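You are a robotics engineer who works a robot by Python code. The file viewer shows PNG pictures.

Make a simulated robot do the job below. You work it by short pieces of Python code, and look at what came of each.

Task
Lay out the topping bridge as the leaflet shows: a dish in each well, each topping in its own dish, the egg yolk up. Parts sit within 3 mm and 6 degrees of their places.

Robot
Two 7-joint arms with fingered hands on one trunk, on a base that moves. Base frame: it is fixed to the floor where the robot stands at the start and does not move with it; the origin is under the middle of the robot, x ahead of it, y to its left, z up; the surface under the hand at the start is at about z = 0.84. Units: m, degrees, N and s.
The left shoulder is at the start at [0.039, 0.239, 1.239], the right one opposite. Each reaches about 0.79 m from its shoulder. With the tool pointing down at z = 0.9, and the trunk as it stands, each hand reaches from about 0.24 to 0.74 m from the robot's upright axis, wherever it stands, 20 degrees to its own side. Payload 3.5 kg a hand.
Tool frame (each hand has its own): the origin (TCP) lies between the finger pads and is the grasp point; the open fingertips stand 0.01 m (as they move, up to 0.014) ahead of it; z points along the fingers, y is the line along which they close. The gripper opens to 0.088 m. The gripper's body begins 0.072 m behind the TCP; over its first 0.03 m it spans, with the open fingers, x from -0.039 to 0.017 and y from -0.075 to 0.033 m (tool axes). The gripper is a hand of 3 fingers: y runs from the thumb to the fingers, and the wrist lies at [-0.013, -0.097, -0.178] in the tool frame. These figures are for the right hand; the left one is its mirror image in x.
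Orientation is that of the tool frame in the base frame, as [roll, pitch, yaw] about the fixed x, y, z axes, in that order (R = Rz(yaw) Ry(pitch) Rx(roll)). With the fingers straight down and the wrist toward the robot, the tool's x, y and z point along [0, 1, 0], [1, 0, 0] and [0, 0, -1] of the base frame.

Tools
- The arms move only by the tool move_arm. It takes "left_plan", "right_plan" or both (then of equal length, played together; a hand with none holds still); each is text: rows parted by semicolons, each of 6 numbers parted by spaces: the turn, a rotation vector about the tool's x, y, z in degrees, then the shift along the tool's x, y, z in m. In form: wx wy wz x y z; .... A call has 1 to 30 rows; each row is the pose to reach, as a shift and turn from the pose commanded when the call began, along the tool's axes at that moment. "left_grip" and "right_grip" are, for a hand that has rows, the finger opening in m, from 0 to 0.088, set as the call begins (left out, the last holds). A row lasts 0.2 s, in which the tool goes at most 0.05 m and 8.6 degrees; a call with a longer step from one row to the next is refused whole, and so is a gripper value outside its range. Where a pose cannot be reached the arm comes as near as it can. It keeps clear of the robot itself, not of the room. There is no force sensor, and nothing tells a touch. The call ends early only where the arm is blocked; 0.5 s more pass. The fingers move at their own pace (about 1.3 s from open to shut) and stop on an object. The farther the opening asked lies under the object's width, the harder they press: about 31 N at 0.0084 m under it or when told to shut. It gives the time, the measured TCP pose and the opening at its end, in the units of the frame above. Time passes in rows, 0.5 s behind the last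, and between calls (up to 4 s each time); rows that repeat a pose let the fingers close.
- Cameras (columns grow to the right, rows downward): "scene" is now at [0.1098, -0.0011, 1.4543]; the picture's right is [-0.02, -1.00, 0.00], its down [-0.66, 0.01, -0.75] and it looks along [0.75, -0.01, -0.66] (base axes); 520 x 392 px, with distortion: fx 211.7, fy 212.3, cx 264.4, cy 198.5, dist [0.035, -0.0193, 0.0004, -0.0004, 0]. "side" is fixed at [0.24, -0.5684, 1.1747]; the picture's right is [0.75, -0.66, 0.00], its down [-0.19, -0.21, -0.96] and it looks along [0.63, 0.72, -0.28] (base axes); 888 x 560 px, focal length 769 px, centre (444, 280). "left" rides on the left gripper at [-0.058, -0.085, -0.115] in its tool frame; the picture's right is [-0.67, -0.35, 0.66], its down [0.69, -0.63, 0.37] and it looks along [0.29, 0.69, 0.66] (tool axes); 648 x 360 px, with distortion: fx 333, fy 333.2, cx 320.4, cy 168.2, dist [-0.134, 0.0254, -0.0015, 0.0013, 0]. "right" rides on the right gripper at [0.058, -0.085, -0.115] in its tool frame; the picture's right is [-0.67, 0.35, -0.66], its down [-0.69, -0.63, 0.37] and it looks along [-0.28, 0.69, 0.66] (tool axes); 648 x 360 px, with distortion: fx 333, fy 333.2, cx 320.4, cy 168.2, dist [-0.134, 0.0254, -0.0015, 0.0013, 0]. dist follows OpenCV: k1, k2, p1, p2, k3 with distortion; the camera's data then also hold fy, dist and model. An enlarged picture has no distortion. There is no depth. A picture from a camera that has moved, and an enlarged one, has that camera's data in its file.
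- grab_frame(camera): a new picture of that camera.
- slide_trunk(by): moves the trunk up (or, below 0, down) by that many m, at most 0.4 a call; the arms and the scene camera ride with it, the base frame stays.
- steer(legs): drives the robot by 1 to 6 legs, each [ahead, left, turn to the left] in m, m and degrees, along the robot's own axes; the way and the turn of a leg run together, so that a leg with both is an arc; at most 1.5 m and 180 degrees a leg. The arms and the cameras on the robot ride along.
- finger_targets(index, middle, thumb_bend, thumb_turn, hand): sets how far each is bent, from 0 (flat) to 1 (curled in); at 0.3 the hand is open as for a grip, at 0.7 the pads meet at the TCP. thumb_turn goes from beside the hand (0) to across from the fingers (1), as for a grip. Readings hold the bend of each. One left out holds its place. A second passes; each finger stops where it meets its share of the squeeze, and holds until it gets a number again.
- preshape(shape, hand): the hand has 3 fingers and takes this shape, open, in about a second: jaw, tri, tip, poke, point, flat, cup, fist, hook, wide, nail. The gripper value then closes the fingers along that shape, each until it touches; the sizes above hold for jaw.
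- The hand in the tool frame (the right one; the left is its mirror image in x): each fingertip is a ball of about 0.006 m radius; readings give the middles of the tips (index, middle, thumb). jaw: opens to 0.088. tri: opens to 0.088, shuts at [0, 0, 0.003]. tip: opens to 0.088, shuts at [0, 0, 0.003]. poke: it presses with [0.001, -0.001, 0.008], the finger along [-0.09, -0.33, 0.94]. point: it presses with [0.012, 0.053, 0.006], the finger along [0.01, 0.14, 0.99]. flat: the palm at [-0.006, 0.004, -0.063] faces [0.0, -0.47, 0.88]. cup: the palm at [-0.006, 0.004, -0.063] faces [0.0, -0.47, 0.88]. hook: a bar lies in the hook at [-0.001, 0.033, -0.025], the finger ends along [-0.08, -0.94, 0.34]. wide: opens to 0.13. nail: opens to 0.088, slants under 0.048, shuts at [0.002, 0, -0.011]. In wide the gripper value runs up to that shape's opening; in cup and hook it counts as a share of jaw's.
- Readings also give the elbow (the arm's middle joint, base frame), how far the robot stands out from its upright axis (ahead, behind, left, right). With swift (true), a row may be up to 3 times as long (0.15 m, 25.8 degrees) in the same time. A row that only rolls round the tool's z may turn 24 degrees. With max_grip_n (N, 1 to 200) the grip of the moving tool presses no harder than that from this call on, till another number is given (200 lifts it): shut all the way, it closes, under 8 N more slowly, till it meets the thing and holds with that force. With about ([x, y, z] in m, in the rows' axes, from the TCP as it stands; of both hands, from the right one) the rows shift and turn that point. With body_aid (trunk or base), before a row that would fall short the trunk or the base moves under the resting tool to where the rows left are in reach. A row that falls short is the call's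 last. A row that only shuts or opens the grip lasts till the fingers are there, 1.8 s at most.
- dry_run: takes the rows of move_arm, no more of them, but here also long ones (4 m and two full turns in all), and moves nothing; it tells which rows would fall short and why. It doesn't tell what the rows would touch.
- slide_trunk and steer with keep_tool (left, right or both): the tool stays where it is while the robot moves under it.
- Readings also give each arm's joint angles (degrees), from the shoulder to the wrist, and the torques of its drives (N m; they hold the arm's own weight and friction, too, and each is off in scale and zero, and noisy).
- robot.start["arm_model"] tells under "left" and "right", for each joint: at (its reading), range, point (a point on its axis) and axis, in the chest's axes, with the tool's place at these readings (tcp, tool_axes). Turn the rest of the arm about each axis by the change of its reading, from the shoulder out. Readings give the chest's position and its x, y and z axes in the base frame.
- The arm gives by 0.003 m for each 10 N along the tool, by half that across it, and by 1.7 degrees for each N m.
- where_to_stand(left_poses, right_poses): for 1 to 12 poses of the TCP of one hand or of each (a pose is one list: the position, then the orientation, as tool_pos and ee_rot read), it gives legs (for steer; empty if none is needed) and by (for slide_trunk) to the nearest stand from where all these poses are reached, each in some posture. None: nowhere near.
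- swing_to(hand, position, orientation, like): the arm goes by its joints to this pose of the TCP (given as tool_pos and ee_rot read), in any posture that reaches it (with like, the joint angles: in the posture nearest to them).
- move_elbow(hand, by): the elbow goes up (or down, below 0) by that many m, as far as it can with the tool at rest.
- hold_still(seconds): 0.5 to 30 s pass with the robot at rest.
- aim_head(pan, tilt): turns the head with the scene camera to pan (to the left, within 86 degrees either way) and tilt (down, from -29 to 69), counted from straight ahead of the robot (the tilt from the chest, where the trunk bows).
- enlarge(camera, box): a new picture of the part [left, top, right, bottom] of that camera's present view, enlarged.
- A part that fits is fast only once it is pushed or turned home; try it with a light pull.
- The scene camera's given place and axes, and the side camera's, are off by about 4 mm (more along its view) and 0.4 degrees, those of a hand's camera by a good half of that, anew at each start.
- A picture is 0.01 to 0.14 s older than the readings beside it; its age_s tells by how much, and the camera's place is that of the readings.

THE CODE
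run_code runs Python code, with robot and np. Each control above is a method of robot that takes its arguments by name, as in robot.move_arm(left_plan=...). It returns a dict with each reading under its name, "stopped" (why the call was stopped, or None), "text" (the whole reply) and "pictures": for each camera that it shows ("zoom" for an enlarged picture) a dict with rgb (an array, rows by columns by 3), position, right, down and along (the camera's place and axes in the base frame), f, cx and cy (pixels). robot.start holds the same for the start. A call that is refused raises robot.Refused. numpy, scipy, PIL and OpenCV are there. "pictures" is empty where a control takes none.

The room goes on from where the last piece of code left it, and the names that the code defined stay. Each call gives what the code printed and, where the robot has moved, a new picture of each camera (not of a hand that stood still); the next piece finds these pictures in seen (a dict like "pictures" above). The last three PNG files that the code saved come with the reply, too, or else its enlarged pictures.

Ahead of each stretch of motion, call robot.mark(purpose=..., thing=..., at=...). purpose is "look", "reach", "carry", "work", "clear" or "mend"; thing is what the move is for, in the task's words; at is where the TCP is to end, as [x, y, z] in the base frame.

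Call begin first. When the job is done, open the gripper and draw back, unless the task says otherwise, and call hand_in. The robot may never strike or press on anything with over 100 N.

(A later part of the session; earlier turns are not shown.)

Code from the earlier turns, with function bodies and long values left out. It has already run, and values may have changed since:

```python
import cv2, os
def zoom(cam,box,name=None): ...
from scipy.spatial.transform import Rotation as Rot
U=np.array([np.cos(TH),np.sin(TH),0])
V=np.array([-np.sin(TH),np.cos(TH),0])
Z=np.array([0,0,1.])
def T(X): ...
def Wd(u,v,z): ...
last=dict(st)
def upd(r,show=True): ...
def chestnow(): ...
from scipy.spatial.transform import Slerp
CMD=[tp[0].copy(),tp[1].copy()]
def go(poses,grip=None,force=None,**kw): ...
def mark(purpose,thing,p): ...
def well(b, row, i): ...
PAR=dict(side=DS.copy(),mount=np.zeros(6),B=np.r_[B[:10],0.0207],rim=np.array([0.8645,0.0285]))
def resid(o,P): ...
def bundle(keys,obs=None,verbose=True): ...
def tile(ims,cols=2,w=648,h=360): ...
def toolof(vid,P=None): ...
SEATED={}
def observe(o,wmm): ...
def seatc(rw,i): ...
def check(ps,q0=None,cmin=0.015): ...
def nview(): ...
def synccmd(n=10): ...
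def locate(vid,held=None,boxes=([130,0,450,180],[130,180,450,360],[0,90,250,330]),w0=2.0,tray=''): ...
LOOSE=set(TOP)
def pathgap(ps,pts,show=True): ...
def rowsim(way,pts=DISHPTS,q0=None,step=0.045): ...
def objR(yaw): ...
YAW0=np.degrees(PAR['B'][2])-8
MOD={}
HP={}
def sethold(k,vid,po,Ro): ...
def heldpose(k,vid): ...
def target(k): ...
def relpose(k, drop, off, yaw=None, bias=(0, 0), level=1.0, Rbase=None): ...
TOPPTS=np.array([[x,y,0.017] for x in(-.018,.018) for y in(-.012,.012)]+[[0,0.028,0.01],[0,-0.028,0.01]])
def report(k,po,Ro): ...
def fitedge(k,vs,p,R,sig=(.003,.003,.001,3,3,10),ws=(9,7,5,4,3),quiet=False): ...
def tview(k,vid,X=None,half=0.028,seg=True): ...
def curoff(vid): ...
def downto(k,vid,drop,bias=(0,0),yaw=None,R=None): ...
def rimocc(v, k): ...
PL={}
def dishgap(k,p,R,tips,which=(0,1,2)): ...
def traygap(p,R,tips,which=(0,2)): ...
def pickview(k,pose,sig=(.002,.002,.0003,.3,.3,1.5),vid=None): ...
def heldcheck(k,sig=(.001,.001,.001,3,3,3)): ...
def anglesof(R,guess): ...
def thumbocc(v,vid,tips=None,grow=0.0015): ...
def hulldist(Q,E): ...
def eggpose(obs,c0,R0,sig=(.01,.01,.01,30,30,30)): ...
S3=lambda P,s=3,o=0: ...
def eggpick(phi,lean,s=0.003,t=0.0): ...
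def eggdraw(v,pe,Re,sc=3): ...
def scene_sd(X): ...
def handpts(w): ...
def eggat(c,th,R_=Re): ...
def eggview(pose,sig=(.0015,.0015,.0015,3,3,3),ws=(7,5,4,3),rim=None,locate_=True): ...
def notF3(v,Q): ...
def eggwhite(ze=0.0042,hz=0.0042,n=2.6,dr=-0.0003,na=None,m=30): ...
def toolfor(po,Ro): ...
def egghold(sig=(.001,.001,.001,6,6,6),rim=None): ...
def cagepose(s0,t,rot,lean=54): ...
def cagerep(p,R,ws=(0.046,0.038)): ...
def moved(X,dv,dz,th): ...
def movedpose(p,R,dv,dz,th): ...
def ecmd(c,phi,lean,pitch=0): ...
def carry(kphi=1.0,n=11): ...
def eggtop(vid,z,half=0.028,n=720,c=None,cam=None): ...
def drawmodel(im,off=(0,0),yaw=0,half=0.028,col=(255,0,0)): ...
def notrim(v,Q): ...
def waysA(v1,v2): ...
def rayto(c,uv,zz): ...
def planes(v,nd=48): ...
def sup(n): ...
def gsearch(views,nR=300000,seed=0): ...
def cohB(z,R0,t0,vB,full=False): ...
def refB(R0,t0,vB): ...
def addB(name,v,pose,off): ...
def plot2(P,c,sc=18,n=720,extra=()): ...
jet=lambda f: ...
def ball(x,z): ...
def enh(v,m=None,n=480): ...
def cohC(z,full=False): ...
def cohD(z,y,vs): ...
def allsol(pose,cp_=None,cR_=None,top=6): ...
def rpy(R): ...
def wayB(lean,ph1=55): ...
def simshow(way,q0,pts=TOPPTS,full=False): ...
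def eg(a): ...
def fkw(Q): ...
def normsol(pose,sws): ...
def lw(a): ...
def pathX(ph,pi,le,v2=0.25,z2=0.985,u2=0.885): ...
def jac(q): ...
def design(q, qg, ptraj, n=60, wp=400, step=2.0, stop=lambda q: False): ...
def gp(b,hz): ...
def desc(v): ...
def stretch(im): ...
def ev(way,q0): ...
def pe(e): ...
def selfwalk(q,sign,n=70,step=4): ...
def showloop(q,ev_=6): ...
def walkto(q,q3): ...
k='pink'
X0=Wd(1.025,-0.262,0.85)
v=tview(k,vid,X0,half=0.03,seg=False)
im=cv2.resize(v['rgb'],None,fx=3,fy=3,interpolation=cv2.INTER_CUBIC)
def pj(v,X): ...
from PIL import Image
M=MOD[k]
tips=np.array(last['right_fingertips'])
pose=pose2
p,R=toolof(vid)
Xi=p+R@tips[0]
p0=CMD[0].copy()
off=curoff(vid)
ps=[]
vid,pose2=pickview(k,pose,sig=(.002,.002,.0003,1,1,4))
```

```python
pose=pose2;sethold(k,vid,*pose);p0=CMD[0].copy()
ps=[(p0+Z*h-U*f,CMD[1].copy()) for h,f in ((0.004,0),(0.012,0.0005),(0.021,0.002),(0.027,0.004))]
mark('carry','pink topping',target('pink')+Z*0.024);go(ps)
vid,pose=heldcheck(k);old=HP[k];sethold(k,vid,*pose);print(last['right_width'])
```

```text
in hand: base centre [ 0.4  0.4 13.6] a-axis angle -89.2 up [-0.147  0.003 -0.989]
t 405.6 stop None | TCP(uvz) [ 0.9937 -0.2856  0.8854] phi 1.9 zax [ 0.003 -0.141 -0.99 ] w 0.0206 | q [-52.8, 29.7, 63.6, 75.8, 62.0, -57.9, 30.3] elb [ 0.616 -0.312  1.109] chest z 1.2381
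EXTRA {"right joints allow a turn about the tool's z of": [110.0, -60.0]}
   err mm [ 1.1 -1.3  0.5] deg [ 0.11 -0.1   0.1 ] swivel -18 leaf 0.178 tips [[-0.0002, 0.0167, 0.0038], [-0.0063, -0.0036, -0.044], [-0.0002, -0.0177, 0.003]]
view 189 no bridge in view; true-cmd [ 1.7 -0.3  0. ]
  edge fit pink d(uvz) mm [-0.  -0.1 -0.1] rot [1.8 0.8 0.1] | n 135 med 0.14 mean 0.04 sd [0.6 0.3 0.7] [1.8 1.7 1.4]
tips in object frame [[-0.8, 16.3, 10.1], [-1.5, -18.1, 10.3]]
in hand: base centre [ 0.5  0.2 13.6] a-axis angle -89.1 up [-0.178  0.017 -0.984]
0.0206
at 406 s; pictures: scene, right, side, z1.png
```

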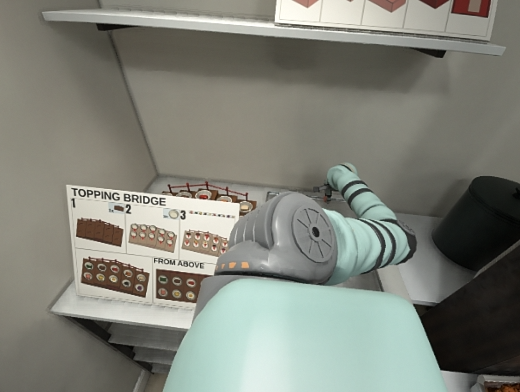

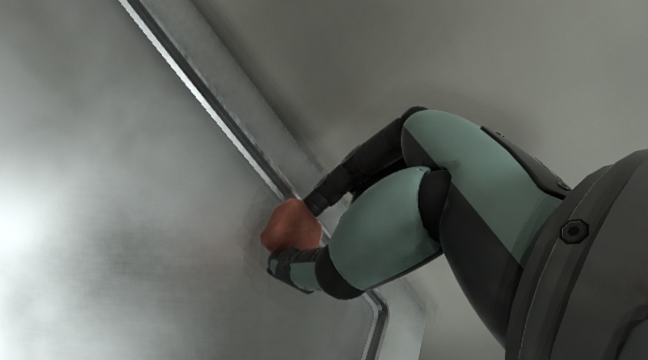

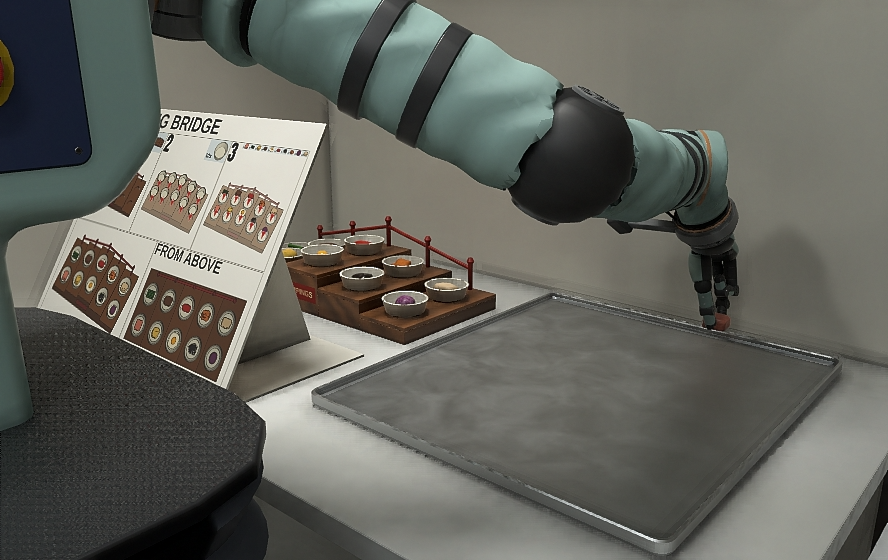

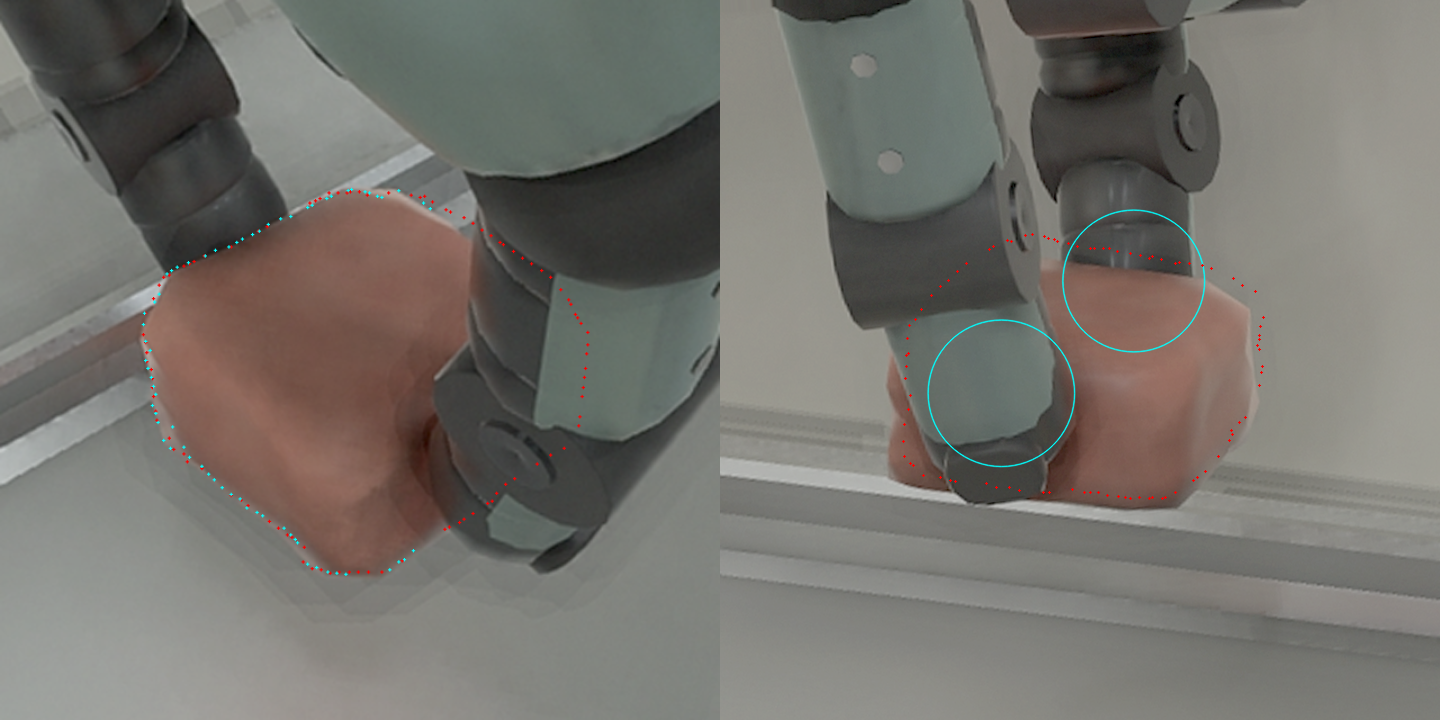

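```python
LOOSE.discard('pink')
HP[k]=((HP[k][0]+old[0])/2,Slerp([0,1],Rot.from_matrix([HP[k][1],old[1]]))(0.5).as_matrix())
cp,cR=chestnow();q0=np.array(last['right_joint angles']);start=(CMD[0].copy(),CMD[1].copy())
pf,Rf=relpose(k,0.011,Wd(-0.0005,-0.001,-0.0014));print(T(pf),anglesof(Rf,(90,0,-8)))
for mid in ((0.887,0.28,0.985,70,0,-12),(0.887,0.29,0.985,72,0,-12),(0.887,0.30,0.985,72,0,-12),(0.895,0.30,0.985,76,0,-8),(0.88,0.29,0.985,72,0,-8)):
    way=[start,lw((0.988,-0.24,0.91,4,-2,-7)),lw((0.968,-0.07,0.945,15,-7,-4)),lw((0.905,0.14,0.988,40,-6,-12)),lw(mid)]
    e=ev(way,q0);print(mid,pe(e))
    for q3 in (-25,-35,-45,-60):
        q4,zz,lf,sh=walkto(e['q'],q3)
        e4=ev([lw(mid),lw((0.825,0.34,0.93,88,0,-9)),(pf,Rf)],q4);print('    ',q4.round(0),round(zz[-1]-zz[0],3),'shelf %.0f'%(sh*1e3),pe(e4))
```

```text
[0.81409184 0.35191874 0.8884439 ] (np.float64(89.4337948122123), np.float64(0.5618967919486592), np.float64(-9.354686194903346))
(0.887, 0.28, 0.985, 70, 0, -12) [ -9.  69.  20.  91.  72. -74.  31.] sw -19 leaf 40 shelf 155 jm 12 q6 62 step 9 err 0.1 n 15
     [ -4. 106. -26.  91.  79. -32.  45.] 0.169 shelf 56 [ 12.  79. -29.  81.  77. -37.  16.] sw 9 leaf 25 shelf 68 jm 45 q6 35 step 13 err 0.1 n 5
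     [  3. 107. -35.  92.  78. -31.  46.] 0.174 shelf 54 [ 16.  82. -36.  81.  78. -33.  18.] sw 14 leaf 33 shelf 63 jm 43 q6 33 step 14 err 0.1 n 5
     [ 13. 108. -45.  92.  78. -30.  46.] 0.177 shelf 52 [ 21.  85. -45.  81.  78. -29.  19.] sw 19 leaf 43 shelf 59 jm 42 q6 29 step 14 err 0.1 n 5
     [ 21. 108. -54.  93.  77. -29.  47.] 0.179 shelf 51 [ 26.  87. -53.  81.  78. -26.  21.] sw 24 leaf 51 shelf 57 jm 41 q6 26 step 14 err 0.1 n 5
(0.887, 0.29, 0.985, 72, 0, -12) [ -7.  69.  18.  89.  73. -73.  28.] sw -20 leaf 34 shelf 154 jm 12 q6 62 step 9 err 0.1 n 16
     [ -2. 103. -25.  89.  81. -35.  39.] 0.156 shelf 64 [ 12.  79. -29.  81.  77. -37.  16.] sw 9 leaf 25 shelf 75 jm 47 q6 37 step 12 err 0.1 n 5
     [  7. 105. -35.  90.  81. -32.  40.] 0.165 shelf 59 [ 16.  82. -37.  81.  78. -33.  18.] sw 14 leaf 35 shelf 68 jm 45 q6 33 step 12 err 0.1 n 5
     [ 14. 106. -44.  90.  81. -31.  41.] 0.169 shelf 57 [ 21.  85. -45.  81.  78. -29.  19.] sw 19 leaf 43 shelf 63 jm 43 q6 29 step 13 err 0.1 n 5
     [ 28. 107. -59.  91.  80. -29.  41.] 0.174 shelf 54 [ 30.  88. -59.  82.  78. -23.  22.] sw 27 leaf 53 shelf 59 jm 42 q6 23 step 13 err 0.1 n 5
(0.887, 0.3, 0.985, 72, 0, -12) [ -4.  69.  16.  87.  73. -73.  28.] sw -20 leaf 27 shelf 154 jm 12 q6 62 step 9 err 0.1 n 16
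     [  2. 101. -25.  88.  82. -38.  38.] 0.144 shelf 73 [ 13.  79. -29.  81.  77. -37.  16.] sw 9 leaf 26 shelf 82 jm 49 q6 37 step 12 err 0.1 n 5
     [  9. 103. -34.  88.  82. -35.  39.] 0.153 shelf 67 [ 16.  82. -37.  81.  78. -33.  18.] sw 14 leaf 34 shelf 74 jm 47 q6 33 step 12 err 0.1 n 5
     [ 17. 104. -45.  88.  82. -33.  39.] 0.16 shelf 62 [ 21.  85. -46.  81.  78. -28.  20.] sw 20 leaf 44 shelf 68 jm 45 q6 28 step 13 err 0.1 n 5
     [ 30. 105. -60.  89.  81. -31.  40.] 0.168 shelf 58 [ 31.  88. -61.  82.  78. -23.  23.] sw 28 leaf 53 shelf 62 jm 43 q6 23 step 13 err 0.1 n 5
(0.895, 0.3, 0.985, 76, 0, -8) [ -3.  68.  19.  82.  80. -72.  17.] sw -24 leaf 23 shelf 154 jm 12 q6 62 step 11 err 0.1 n 16
     [  1. 100. -26.  82.  99. -33.  18.] 0.146 shelf 74 [ 13.  80. -31.  81.  77. -36.  16.] sw 10 leaf 27 shelf 80 jm 48 q6 34 step 6 err 0.1 n 5
     [  8. 102. -35.  83. 100. -30.  17.] 0.155 shelf 68 [ 17.  82. -38.  81.  78. -32.  18.] sw 15 leaf 36 shelf 73 jm 46 q6 31 step 7 err 0.1 n 5
     [ 17. 104. -46.  83. 102. -28.  16.] 0.163 shelf 63 [ 22.  85. -47.  81.  78. -28.  20.] sw 21 leaf 45 shelf 68 jm 45 q6 28 step 7 err 0.1 n 5
     [ 30. 105. -61.  84. 103. -26.  15.] 0.17 shelf 59 [ 31.  88. -61.  82.  78. -23.  23.] sw 28 leaf 58 shelf 62 jm 43 q6 23 step 7 err 0.1 n 5
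(0.88, 0.29, 0.985, 72, 0, -8) [ -7.  68.  20.  88.  77. -74.  27.] sw -22 leaf 33 shelf 154 jm 12 q6 62 step 9 err 0.1 n 16
     [ -3. 104. -25.  89.  89. -31.  34.] 0.166 shelf 61 [ 13.  79. -29.  81.  77. -37.  16.] sw 9 leaf 26 shelf 73 jm 46 q6 34 step 10 err 0.1 n 5
     [  5. 106. -35.  89.  89. -29.  34.] 0.172 shelf 57 [ 16.  82. -36.  81.  78. -33.  18.] sw 14 leaf 33 shelf 67 jm 45 q6 31 step 10 err 0.1 n 5
     [ 14. 107. -45.  90.  89. -28.  35.] 0.176 shelf 55 [ 21.  85. -45.  81.  78. -29.  19.] sw 19 leaf 43 shelf 62 jm 43 q6 29 step 10 err 0.1 n 5
     [ 23. 107. -55.  90.  88. -27.  35.] 0.18 shelf 53 [ 27.  87. -55.  82.  78. -25.  21.] sw 25 leaf 53 shelf 59 jm 42 q6 25 step 10 err 0.1 n 5
at 406 s; pictures: none, as the robot has not moved
```

```python
mid=(0.887,0.287,0.985,72,0,-12)
way=[start,lw((0.988,-0.24,0.91,4,-2,-7)),lw((0.968,-0.07,0.945,15,-7,-4)),lw((0.905,0.14,0.988,40,-6,-12)),lw(mid)]
ps,qq=rowsim(way,TOPPTS,step=0.042);print((pathgap(ps,TOPPTS,False)*1e3).round(0))
assert check(ps,cmin=0.015)
mark('carry','pink topping',ps[-1][0]);go(ps)
print(last['right_width'])
```

```text
16 rows q [ -7.  69.  19.  89.  73. -73.  28.] sw -20 leaf [178, 177, 175, 171, 167, 162, 145, 125, 108, 95, 85, 75, 70, 61, 45, 36] {'back': 0.021} gap 0.039
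[35. 51. 61. 69. 75. 83. 92. 39. 54. 44. 66. 48. 48. 56. 65. 64.]
16 rows; pred q [ -7.  69.  19.  89.  73. -73.  28.] sw -20 jm 12 {'leaf': 0.036, 'back': 0.021, 'table': 0.052} every row is in reach
t 409.5 stop None | TCP(uvz) [0.8862 0.2881 0.9851] phi 72.2 zax [ 0.196 -0.065 -0.979] w 0.0204 | q [-7.0, 66.2, 22.0, 90.4, 72.8, -76.8, 27.0] elb [ 0.753 -0.072  1.124] chest z 1.2372
EXTRA {"right joints allow a turn about the tool's z of": [150.0, -100.0]}
   err mm [-0.8  1.1  0.1] deg [ 0.06  0.1  -0.2 ] swivel -24 leaf 0.029 tips [[-0.0005, 0.0169, 0.0029], [-0.0063, -0.0036, -0.044], [-0.0014, -0.018, 0.0028]]
0.0204
at 410 s; pictures: scene, right, side
```

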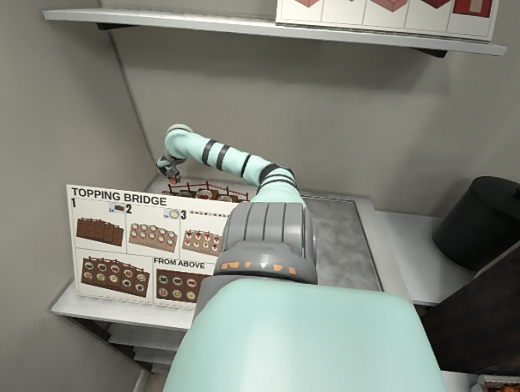

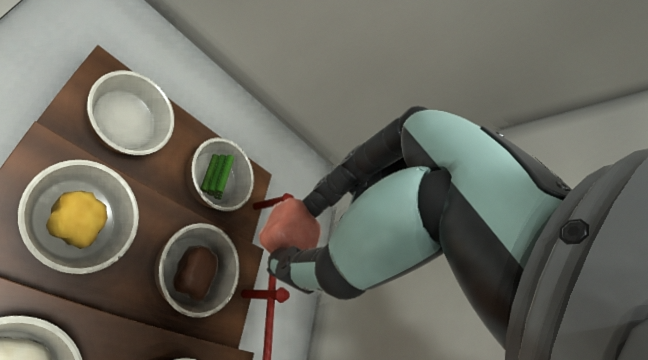

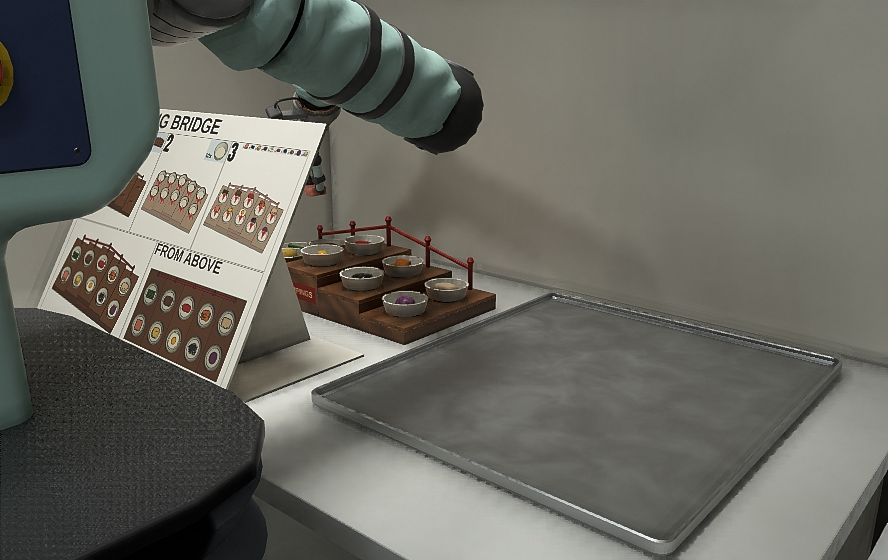

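```python
vid,pose=heldcheck(k);old=HP[k];sethold(k,vid,*pose)
cp,cR=chestnow();q0=np.array(last['right_joint angles'])
q1,zz,lf,sh=walkto(q0,-42);print(q1.round(0),zz[-1]-zz[0],lf,sh)
mark('carry','pink topping',pf)
r=upd(robot.move_elbow(hand='right',by=float(zz[-1]-zz[0])))
synccmd()
cp,cR=chestnow();q0=np.array(last['right_joint angles'])
print(pe(ev([(CMD[0].copy(),CMD[1].copy()),lw((0.825,0.34,0.93,88,0,-9)),(pf,Rf)],q0)))
```

```text
view 190 [-0.   0.7 -0.7 -0.2 -0.7  0.1] n 608 med 0.22 inl 0.99 | true-cmd uvz [-1.8  1.8 -1.1] [ 0.12  0.23 -0.24] {'sB0': [0.7, -0.1], 'sB1': [-0.9, 0.8], 'sB2': [0.7, -0.7], 'sF0': [-0.6, 0.1], 'sF1': [0.5, 1.0], 'sF2': [0.3, -0.5]}
  edge fit pink d(uvz) mm [-0.5  0.  -0.6] rot [-0.6  1.2  0.2] | n 104 med 0.09 mean 0.02 sd [0.5 0.5 0.7] [1.9 1.7 1.7]
tips in object frame [[-0.1, 16.6, 11.7], [0.1, -18.4, 11.0]]
in hand: base centre [ 1.1  0.  14. ] a-axis angle -88.9 up [-0.179  0.027 -0.983]
[ 11. 108. -42.  91.  82. -29.  41.] 0.18981834505110973 0.029393591572130694 0.05215754225775352
t 411.1 stop None | TCP(uvz) [0.887  0.2891 0.9849] phi 72.2 zax [ 0.196 -0.065 -0.979] w 0.0201 | q [-4.9, 106.4, -24.6, 90.6, 82.0, -31.1, 40.0] elb [ 0.766 -0.039  1.307] chest z 1.2352
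sync: dpos [ 0.3 -0.2  0.4] drot [0.02 0.01 0.03] rms 0.00046
[ 12.  80. -28.  82.  77. -37.  17.] sw 9 leaf 25 shelf 69 jm 45 q6 35 step 12 err 0.1 n 5
at 411 s; pictures: scene, side, z1.png
```

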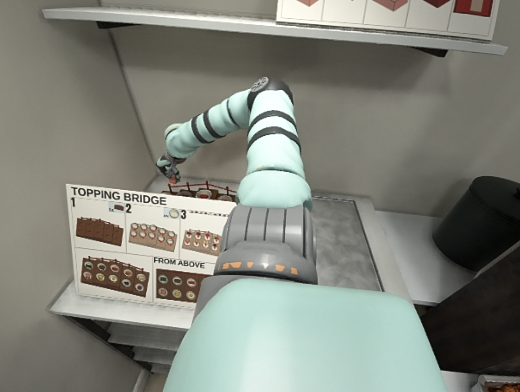

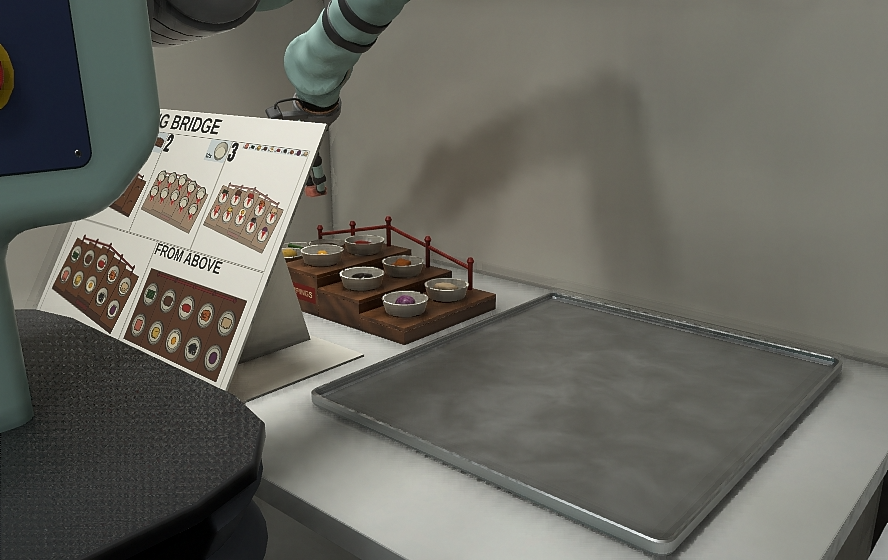

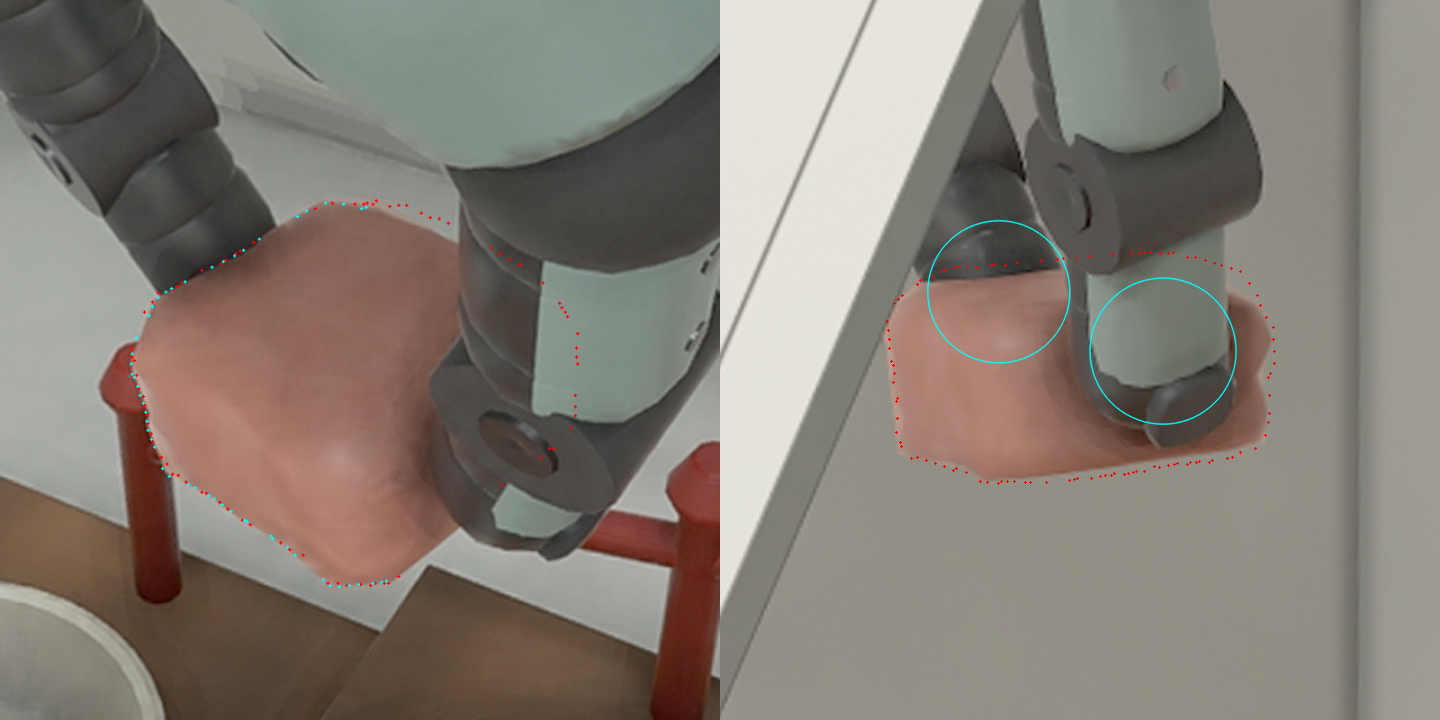

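```python
HP[k]=((HP[k][0]+old[0])/2,Slerp([0,1],Rot.from_matrix([HP[k][1],old[1]]))(0.5).as_matrix())
p,R=relpose(k,0.026,Wd(-0.0007,0.0005,-0.0014))
way=[(CMD[0].copy(),CMD[1].copy()),lw((0.835,0.338,0.945,86,0.5,-10)),(p,R)]
ps,qq=rowsim(way,TOPPTS);print((pathgap(ps,TOPPTS,False)*1e3).round(0))
assert check(ps,cmin=0.025)
mark('carry','pink topping',p);go(ps)
vid,pose=heldcheck(k);report(k,*pose);print((T(curoff(vid))*1e3).round(1),last['right_width'])
```

```text
5 rows q [ 11.  82. -27.  85.  76. -37.  20.] sw 10 leaf [64, 57, 58, 44, 35] {} gap 0.039
[66. 63. 39. 15.  1.]
5 rows; pred q [ 11.  82. -27.  85.  76. -37.  20.] sw 10 jm 45 {'leaf': 0.035, 'table': 0.058} every row is in reach
t 412.6 stop None | TCP(uvz) [0.8176 0.3514 0.9036] phi 89.4 zax [ 0.172  0.013 -0.985] w 0.0207 | q [10.0, 82.6, -27.2, 84.3, 77.2, -36.6, 18.6] elb [ 0.772 -0.014  1.189] chest z 1.2356
EXTRA {"right joints allow a turn about the tool's z of": [0.0, 0.0]}
   err mm [ 3.1  1.  -0.1] deg [ 0.15 -0.06 -0.07] swivel 11 leaf 0.036 tips [[0.0, 0.0157, 0.0042], [-0.0063, -0.0036, -0.044], [0.0004, -0.018, 0.0031]]
view 191 [-0.6  0.  -0.8 -0.7 -0.1 -0.1] n 205 med 0.21 inl 0.97 | true-cmd uvz [ 1.2  0.7 -1.9] [ 0.07  0.08 -0.06] {'sB0': [0.6, -0.1], 'sF0': [-0.6, 0.2], 'sF1': [0.5, 0.9]}
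  edge fit pink d(uvz) mm [-0.6 -0.  -0.8] rot [-1.5  1.9  0.7] | n 119 med 0.18 mean 0.05 sd [0.3 0.6 0.7] [1.7 1.9 1.7]
tips in object frame [[0.1, 15.3, 11.1], [-1.5, -18.4, 10.6]]
>> pink off target (uvz mm) [ 1.1 -0.  24.7] yaw 0.7 up [0.034 0.028 0.999]
[ 1.2  0.7 -1.9] 0.0207
at 413 s; pictures: scene, right, side, z1.png
```

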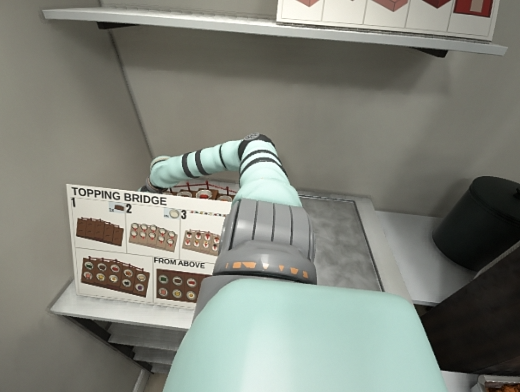

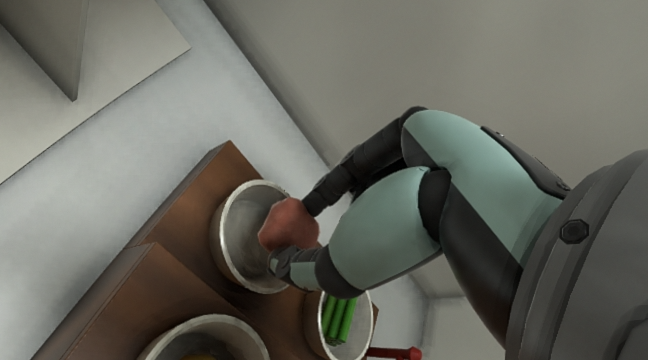

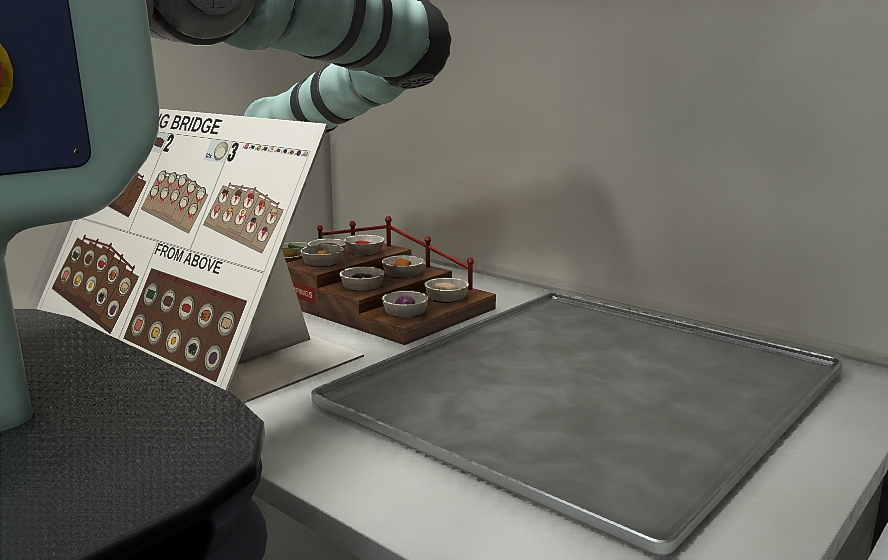

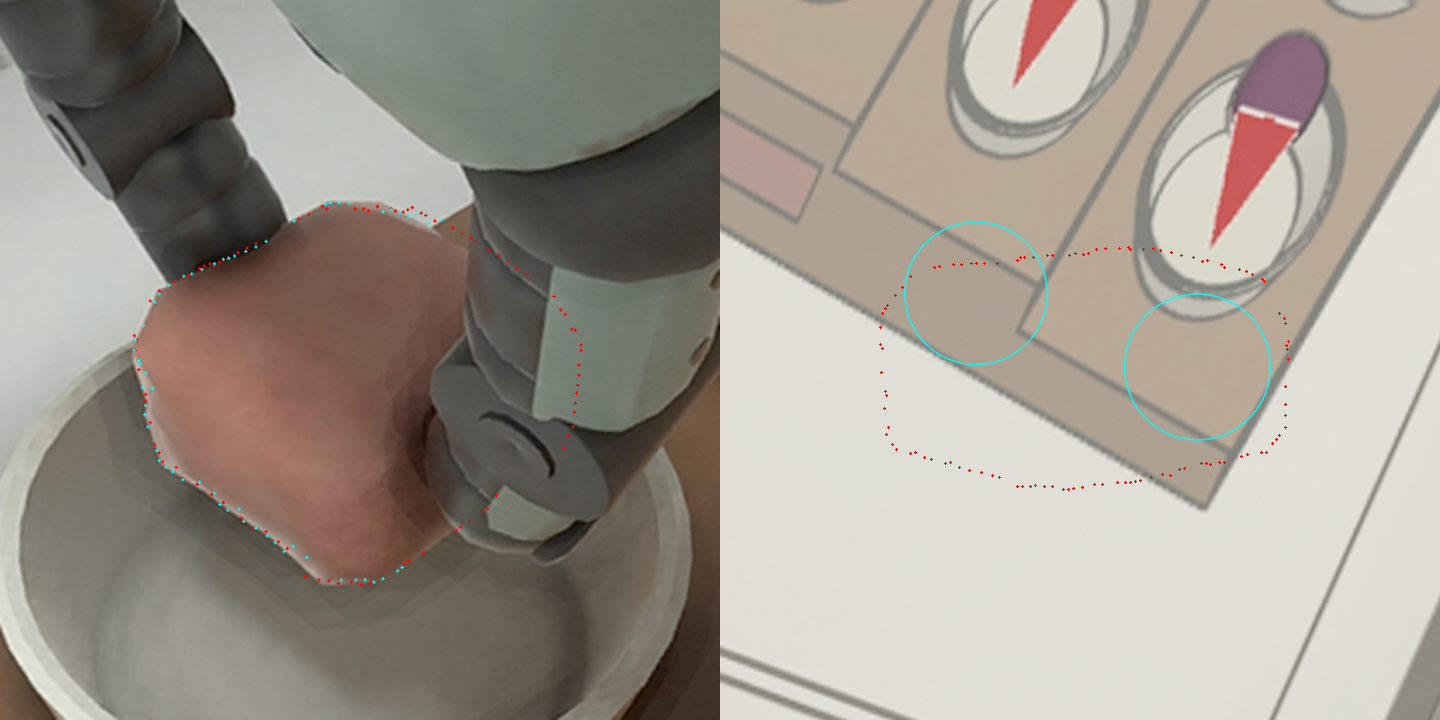

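```python
old=HP[k];sethold(k,vid,*pose)
HP[k]=((HP[k][0]+old[0])/2,Slerp([0,1],Rot.from_matrix([HP[k][1],old[1]]))(0.6).as_matrix())
tips=np.array(last['right_fingertips']);t2=tips.copy();t2[0,1]=0.0195;t2[2,1]=-0.0195;t2[:,2]=0.003
best=None
for dr in (0.013,0.012,0.011,0.010,0.009,0.008,0.007):
    p,R=relpose(k,dr,curoff(vid),bias=(0,0.0003))
    print(dr,dishgap(k,p+curoff(vid),R,tips[[0,2]],which=(0,2)),dishgap(k,p+curoff(vid),R,t2[[0,2]],which=(0,2)),dishgap('yellow',p+curoff(vid),R,t2[[0,2]],which=(0,2)),np.round(anglesof(R,(90,0,-9)),1))
```

```text
in hand: base centre [ 1.8 -0.1 14.4] a-axis angle -88.3 up [-0.202  0.045 -0.978]
0.013 [4.2 2. ] [1.6 0.8] [64.2 14.5] [ 89.1   1.7 -10.6]
0.012 [3.8 1.4] [1.2 0.3] [64.4 14.3] [ 89.1   1.7 -10.6]
0.011 [3.3 1.1] [ 0.6 -0.1] [64.7 14.2] [ 89.1   1.7 -10.6]
0.01 [3.  0.6] [ 0.3 -0.6] [64.9 14.2] [ 89.1   1.7 -10.6]
0.009 [2.7 0.2] [-0.3 -0.9] [65.2 14.2] [ 89.1   1.7 -10.6]
0.008 [ 2.4 -0.1] [-0.6 -1.3] [65.5 14.2] [ 89.1   1.7 -10.6]
0.007 [ 2.2 -0.4] [-1.1 -1.3] [65.7 14.4] [ 89.1   1.7 -10.6]
at 413 s; pictures: none, as the robot has not moved
```

```python
downto(k,vid,0.011,bias=(0.0005,0.0005))
vid,pose=heldcheck(k);report(k,*pose);print((T(curoff(vid))*1e3).round(1),last['right_width'])
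tips=np.array(last['right_fingertips']);p,R=toolof(vid);print(dishgap(k,p,R,tips[[0,2]],which=(0,2)),dishgap(k,p,R,t2[[0,2]],which=(0,2)))
```

```text
3 rows; pred q [ 10.  80. -27.  84.  71. -36.  22.] sw 9 jm 59 {'leaf': 0.027, 'table': 0.043} every row is in reach
t 414.3 stop None | TCP(uvz) [0.812  0.3514 0.8898] phi 88.9 zax [ 0.183  0.027 -0.983] w 0.0207 | q [9.2, 80.5, -27.1, 84.5, 71.0, -35.4, 22.3] elb [ 0.771 -0.016  1.176] chest z 1.2355
EXTRA {"right joints allow a turn about the tool's z of": [150.0, 0.0]}
   err mm [-0.3  0.7  0.3] deg [-0.01  0.15  0.08] swivel 10 leaf 0.029 tips [[0.0, 0.0157, 0.0042], [-0.0063, -0.0036, -0.044], [0.0004, -0.018, 0.0031]]
view 192 [-1.4  1.6  0.6 -0.8  0.3 -0.1] n 166 med 0.36 inl 0.83 | true-cmd uvz [ 0.9  0.7 -2.4] [-0.03  0.06  0.13] {'sB0': [0.7, -0.0], 'sF0': [0.1, 0.1], 'sF1': [1.0, 0.9]}
  edge fit pink d(uvz) mm [-0.4  0.1 -0.5] rot [-0.3  0.4  0.7] | n 126 med 0.11 mean 0.03 sd [0.3 0.6 0.6] [1.6 1.8 1.5]
tips in object frame [[0.4, 15.3, 11.0], [-1.4, -18.4, 10.8]]
>> pink off target (uvz mm) [-1.6  0.6  9.9] yaw 0.5 up [0.006 0.003 1.   ]
[ 0.9  0.7 -2.4] 0.0207
[2.7 0.7] [-0.1 -0.5]
at 414 s; pictures: scene, right, side, z1.png
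```

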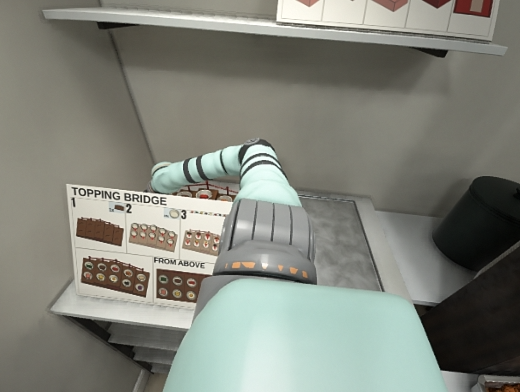

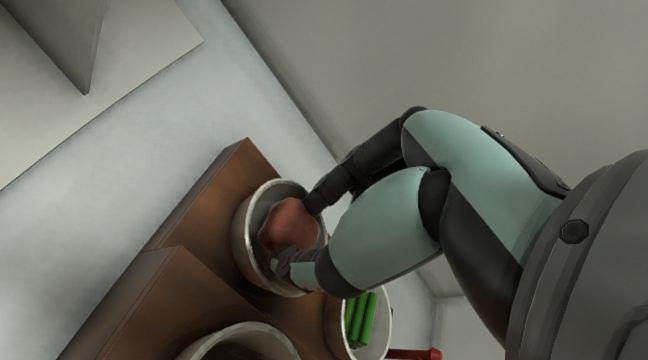

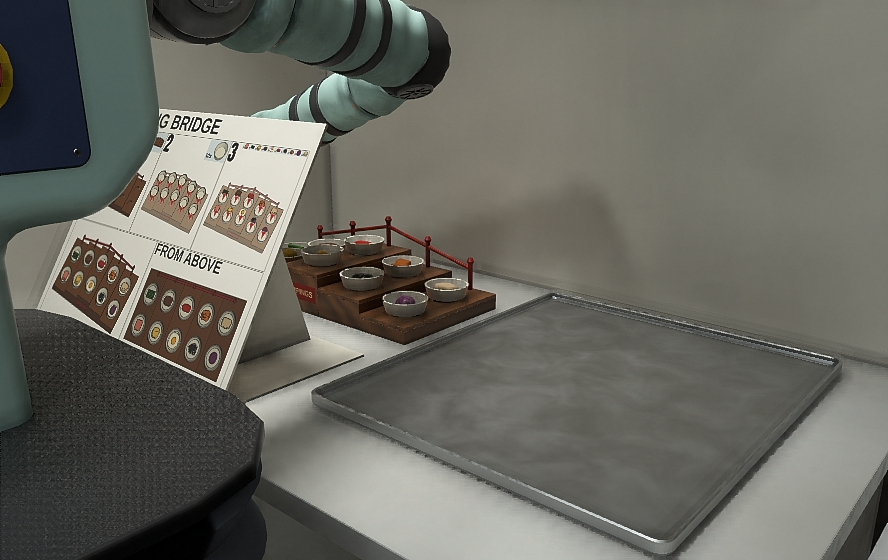

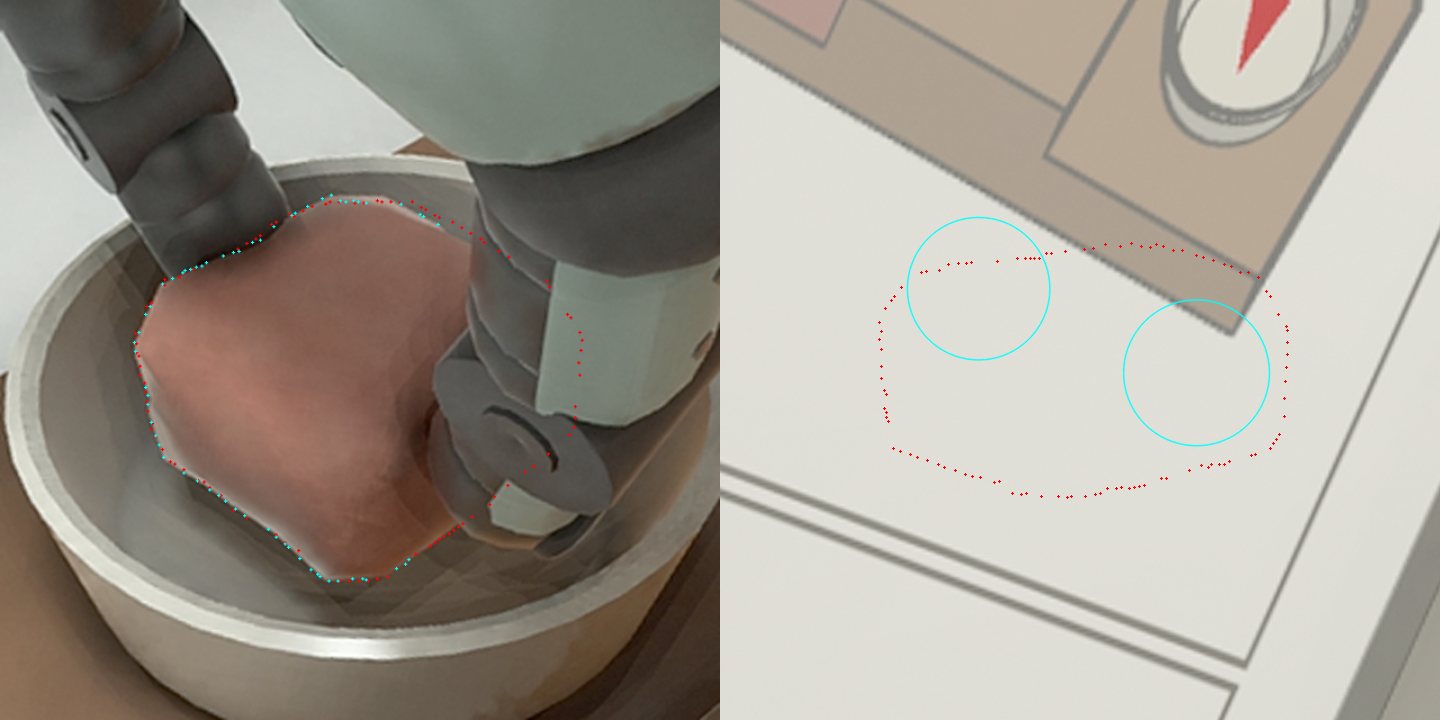

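```python
for w in (6.0,3.0):
    ob=locate(vid,w0=w)
print((T(curoff(vid))*1e3).round(1))
```

```text
view 192 [-1.1  2.   0.9 -0.8  0.2  0.3] n 172 med 0.36 inl 0.94 | true-cmd uvz [ 1.4  0.8 -2.5] [-0.04  0.08  0.14] {'sB0': [1.0, -0.0], 'sF0': [0.6, 0.1], 'sF1': [1.4, 0.9]}
view 192 [-1.   2.   0.7 -0.8 -0.1  0.6] n 178 med 0.37 inl 0.84 | true-cmd uvz [ 1.4  0.7 -2.3] [-0.03  0.1   0.15] {'sB0': [1.2, -0.1], 'sF0': [0.7, 0.1], 'sF1': [1.6, 0.9]}
[ 1.4  0.7 -2.3]
at 414 s; pictures: 2476_zoom.png, 2477_zoom.png, 2478_zoom.png
```

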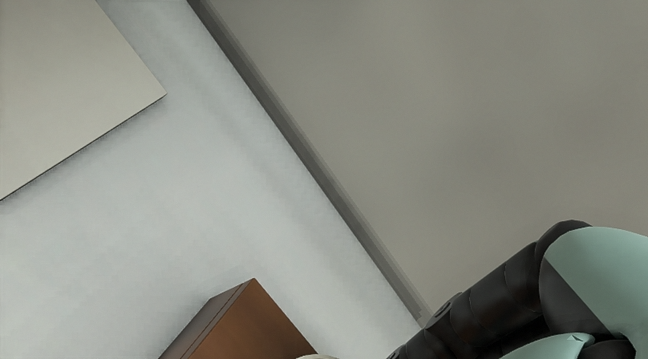

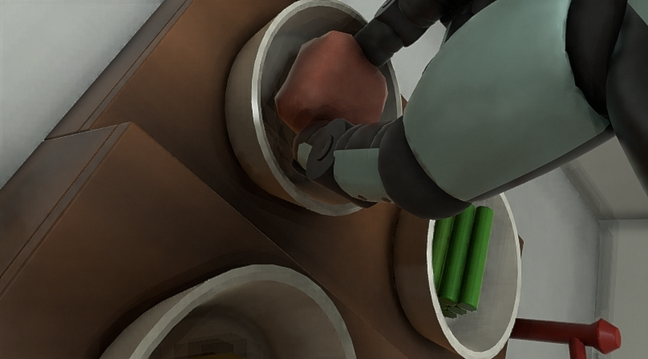

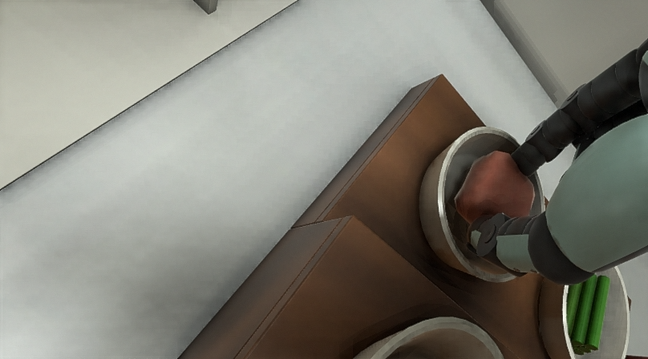

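```python
def setseat(rw,i,uv): PAR['s'+rw+str(i)]=(well(PAR['B'],rw,i)+Wd(uv[0]*1e-3,uv[1]*1e-3,0))[:2]
setseat('B',0,(0.65,-0.1));setseat('F',0,(-0.6,0.15));setseat('F',1,(0.5,0.95))
def locrim(vid,boxes=([130,0,450,180],[130,180,450,360],[0,90,250,330]),w0=3.0):
    occ=[seatc(*k) for k in SEATED];oo=[]
    for bx in boxes:
        pz=zoom('right',list(bx))
        for rw in'FB':
            for i in range(5): oo.append(dict(p=pz,cam='right',vid=vid,ft=('seat',rw,i),occ=occ))
    for w in (w0,1.5,1.0,0.5):
        for o in oo:observe(o,w)
        use=[o for o in oo if o['ok'].sum()>2];bundle(['v'+vid],use,verbose=False)
    r=np.concatenate([resid(o,PAR) for o in use]);p,R=toolof(vid)
    print('view',vid,(PAR['v'+vid]*1000).round(1),'n',len(r),'med',np.median(abs(r)).round(2),'inl',(abs(r)<2).mean().round(2),'true-cmd',(T(p-CMD[0])*1000).round(1),[(o['ft'][1:],int(o['ok'].sum()),round(float(np.median(abs(resid(o,PAR)))),2)) for o in use])
    return use
ob=locrim(vid)
hp=heldpose(k,vid);v=thumbocc(tview(k,vid,hp[0]+Z*0.008,seg=False),vid)
p4,R4,ims=fitedge(k,[v],*hp,sig=(.001,.001,.001,3,3,3));report(k,p4,R4)
p,R=toolof(vid);print(dishgap(k,p,R,tips[[0,2]],which=(0,2)),dishgap(k,p,R,t2[[0,2]],which=(0,2)))
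im=np.array(ims[0]);tile([im],1,720,720).save('z1.png')
```

```text
view 192 [-1.4  0.8 -0.5 -1.  -0.6  0.4] n 124 med 0.25 inl 0.95 true-cmd [-0.2  0.4 -1.7] [(('F', 0), 21, 0.23), (('F', 1), 14, 0.36), (('B', 0), 35, 0.31), (('F', 0), 25, 0.25), (('F', 1), 7, 0.18), (('B', 0), 22, 0.16)]
  edge fit pink d(uvz) mm [-0.5  0.  -0.5] rot [-0.3  0.6  0.4] | n 128 med 0.11 mean 0.03 sd [0.3 0.6 0.6] [1.6 1.8 1.5]
>> pink off target (uvz mm) [-2.4  0.2 10.7] yaw 0.2 up [0.011 0.003 1.   ]
[3.2 0.6] [ 0.4 -0.4]
at 414 s; pictures: z1.png
```

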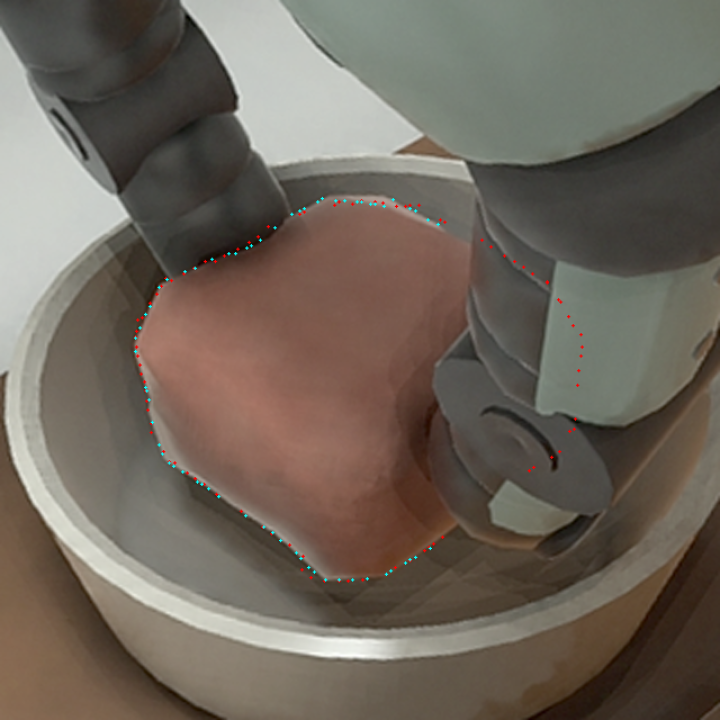

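```python
pn=CMD[0]+U*0.0018+V*0.0003
mark('carry','pink topping',pn);go([(pn,CMD[1].copy())])
vid=nview();ob=locrim(vid)
hp=heldpose(k,vid);v=thumbocc(tview(k,vid,hp[0]+Z*0.008,seg=False),vid)
p4,R4,ims=fitedge(k,[v],*hp,sig=(.001,.001,.001,3,3,3));e,y=report(k,p4,R4)
p,R=toolof(vid);g2=dishgap(k,p,R,t2[[0,2]],which=(0,2));print(dishgap(k,p,R,tips[[0,2]],which=(0,2)),g2)
if np.hypot(e[0],e[1])<1.4 and g2.min()>-0.7:
    mark('clear','pink topping',CMD[0]);go([(CMD[0].copy(),CMD[1].copy())],grip=0.0262)
    vid=nview();ob=locrim(vid);v=tview(k,vid,target(k)+Z*0.008,seg=False,half=0.032);thumbocc(v,vid);rimocc(v,k)
    po,Ro,ims=fitedge(k,[v],target(k),objR(YAW0),sig=(.002,.002,.0005,2,2,4),ws=(7,5,4,3));report(k,po,Ro);PL[k]=(po,Ro)
tile(ims,1,720,720).save('z1.png')
```

```text
t 414.7 stop None | TCP(uvz) [0.8149 0.35   0.8893] phi 88.9 zax [ 0.183  0.027 -0.983] w 0.0207 | q [9.1, 80.7, -27.1, 84.4, 71.3, -35.3, 21.9] elb [ 0.767 -0.015  1.18 ] chest z 1.2355
EXTRA {"right joints allow a turn about the tool's z of": [150.0, 0.0]}
   err mm [ 0.8 -1.  -0.2] deg [-0.01  0.15  0.08] swivel 10 leaf 0.030 tips [[0.0, 0.0157, 0.0042], [-0.0063, -0.0036, -0.044], [0.0004, -0.018, 0.0031]]
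view 193 [-0.3 -0.5  0.  -0.  -0.7 -0.1] n 124 med 0.25 inl 0.95 true-cmd [-0.9 -0.4 -1.4] [(('F', 0), 4, 0.22), (('F', 0), 21, 0.21), (('F', 1), 12, 0.6), (('B', 0), 35, 0.22), (('F', 0), 25, 0.18), (('F', 1), 6, 0.33), (('B', 0), 21, 0.27)]
  edge fit pink d(uvz) mm [-0.4  0.1 -0.5] rot [-0.5  0.4  0.7] | n 111 med 0.13 mean 0.04 sd [0.3 0.6 0.6] [1.7 1.9 1.7]
>> pink off target (uvz mm) [-1.3 -0.3 10.9] yaw 0.5 up [0.008 0.005 1.   ]
[4.  0.4] [ 1.2 -0.6]
t 415.9 stop None | TCP(uvz) [0.8138 0.3503 0.8889] phi 88.9 zax [ 0.183  0.027 -0.983] w 0.0233 | q [9.2, 80.5, -27.2, 84.2, 71.3, -35.3, 21.8] elb [ 0.769 -0.017  1.176] chest z 1.2355
EXTRA {"right joints allow a turn about the tool's z of": [150.0, 0.0]}
   err mm [-0.4 -0.7 -0.6] deg [-0.01  0.15  0.08] swivel 10 leaf 0.029 tips [[-0.0003, 0.0188, 0.0044], [-0.0072, -0.0031, -0.0426], [-0.0001, -0.0199, 0.0032]]
view 194 [-2.1  0.1  0.1 -1.1 -1.1  0.3] n 134 med 0.29 inl 0.96 true-cmd [-0.9 -0.1 -2.2] [(('F', 0), 3, 0.4), (('F', 0), 22, 0.36), (('F', 1), 14, 0.56), (('B', 0), 36, 0.22), (('F', 0), 29, 0.26), (('F', 1), 7, 0.25), (('B', 0), 23, 0.16)]
  edge fit pink d(uvz) mm [ 1.4 -0.9 -0. ] rot [ 0.1 -0.4  1.6] | n 96 med 0.21 mean 0.06 sd [0.3 0.5 0.5] [1.7 1.7 2.2]
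>> pink off target (uvz mm) [ 1.4 -0.9 -0. ] yaw 1.6 up [-0.007 -0.002  1.   ]
at 416 s; pictures: scene, side, z1.png
```

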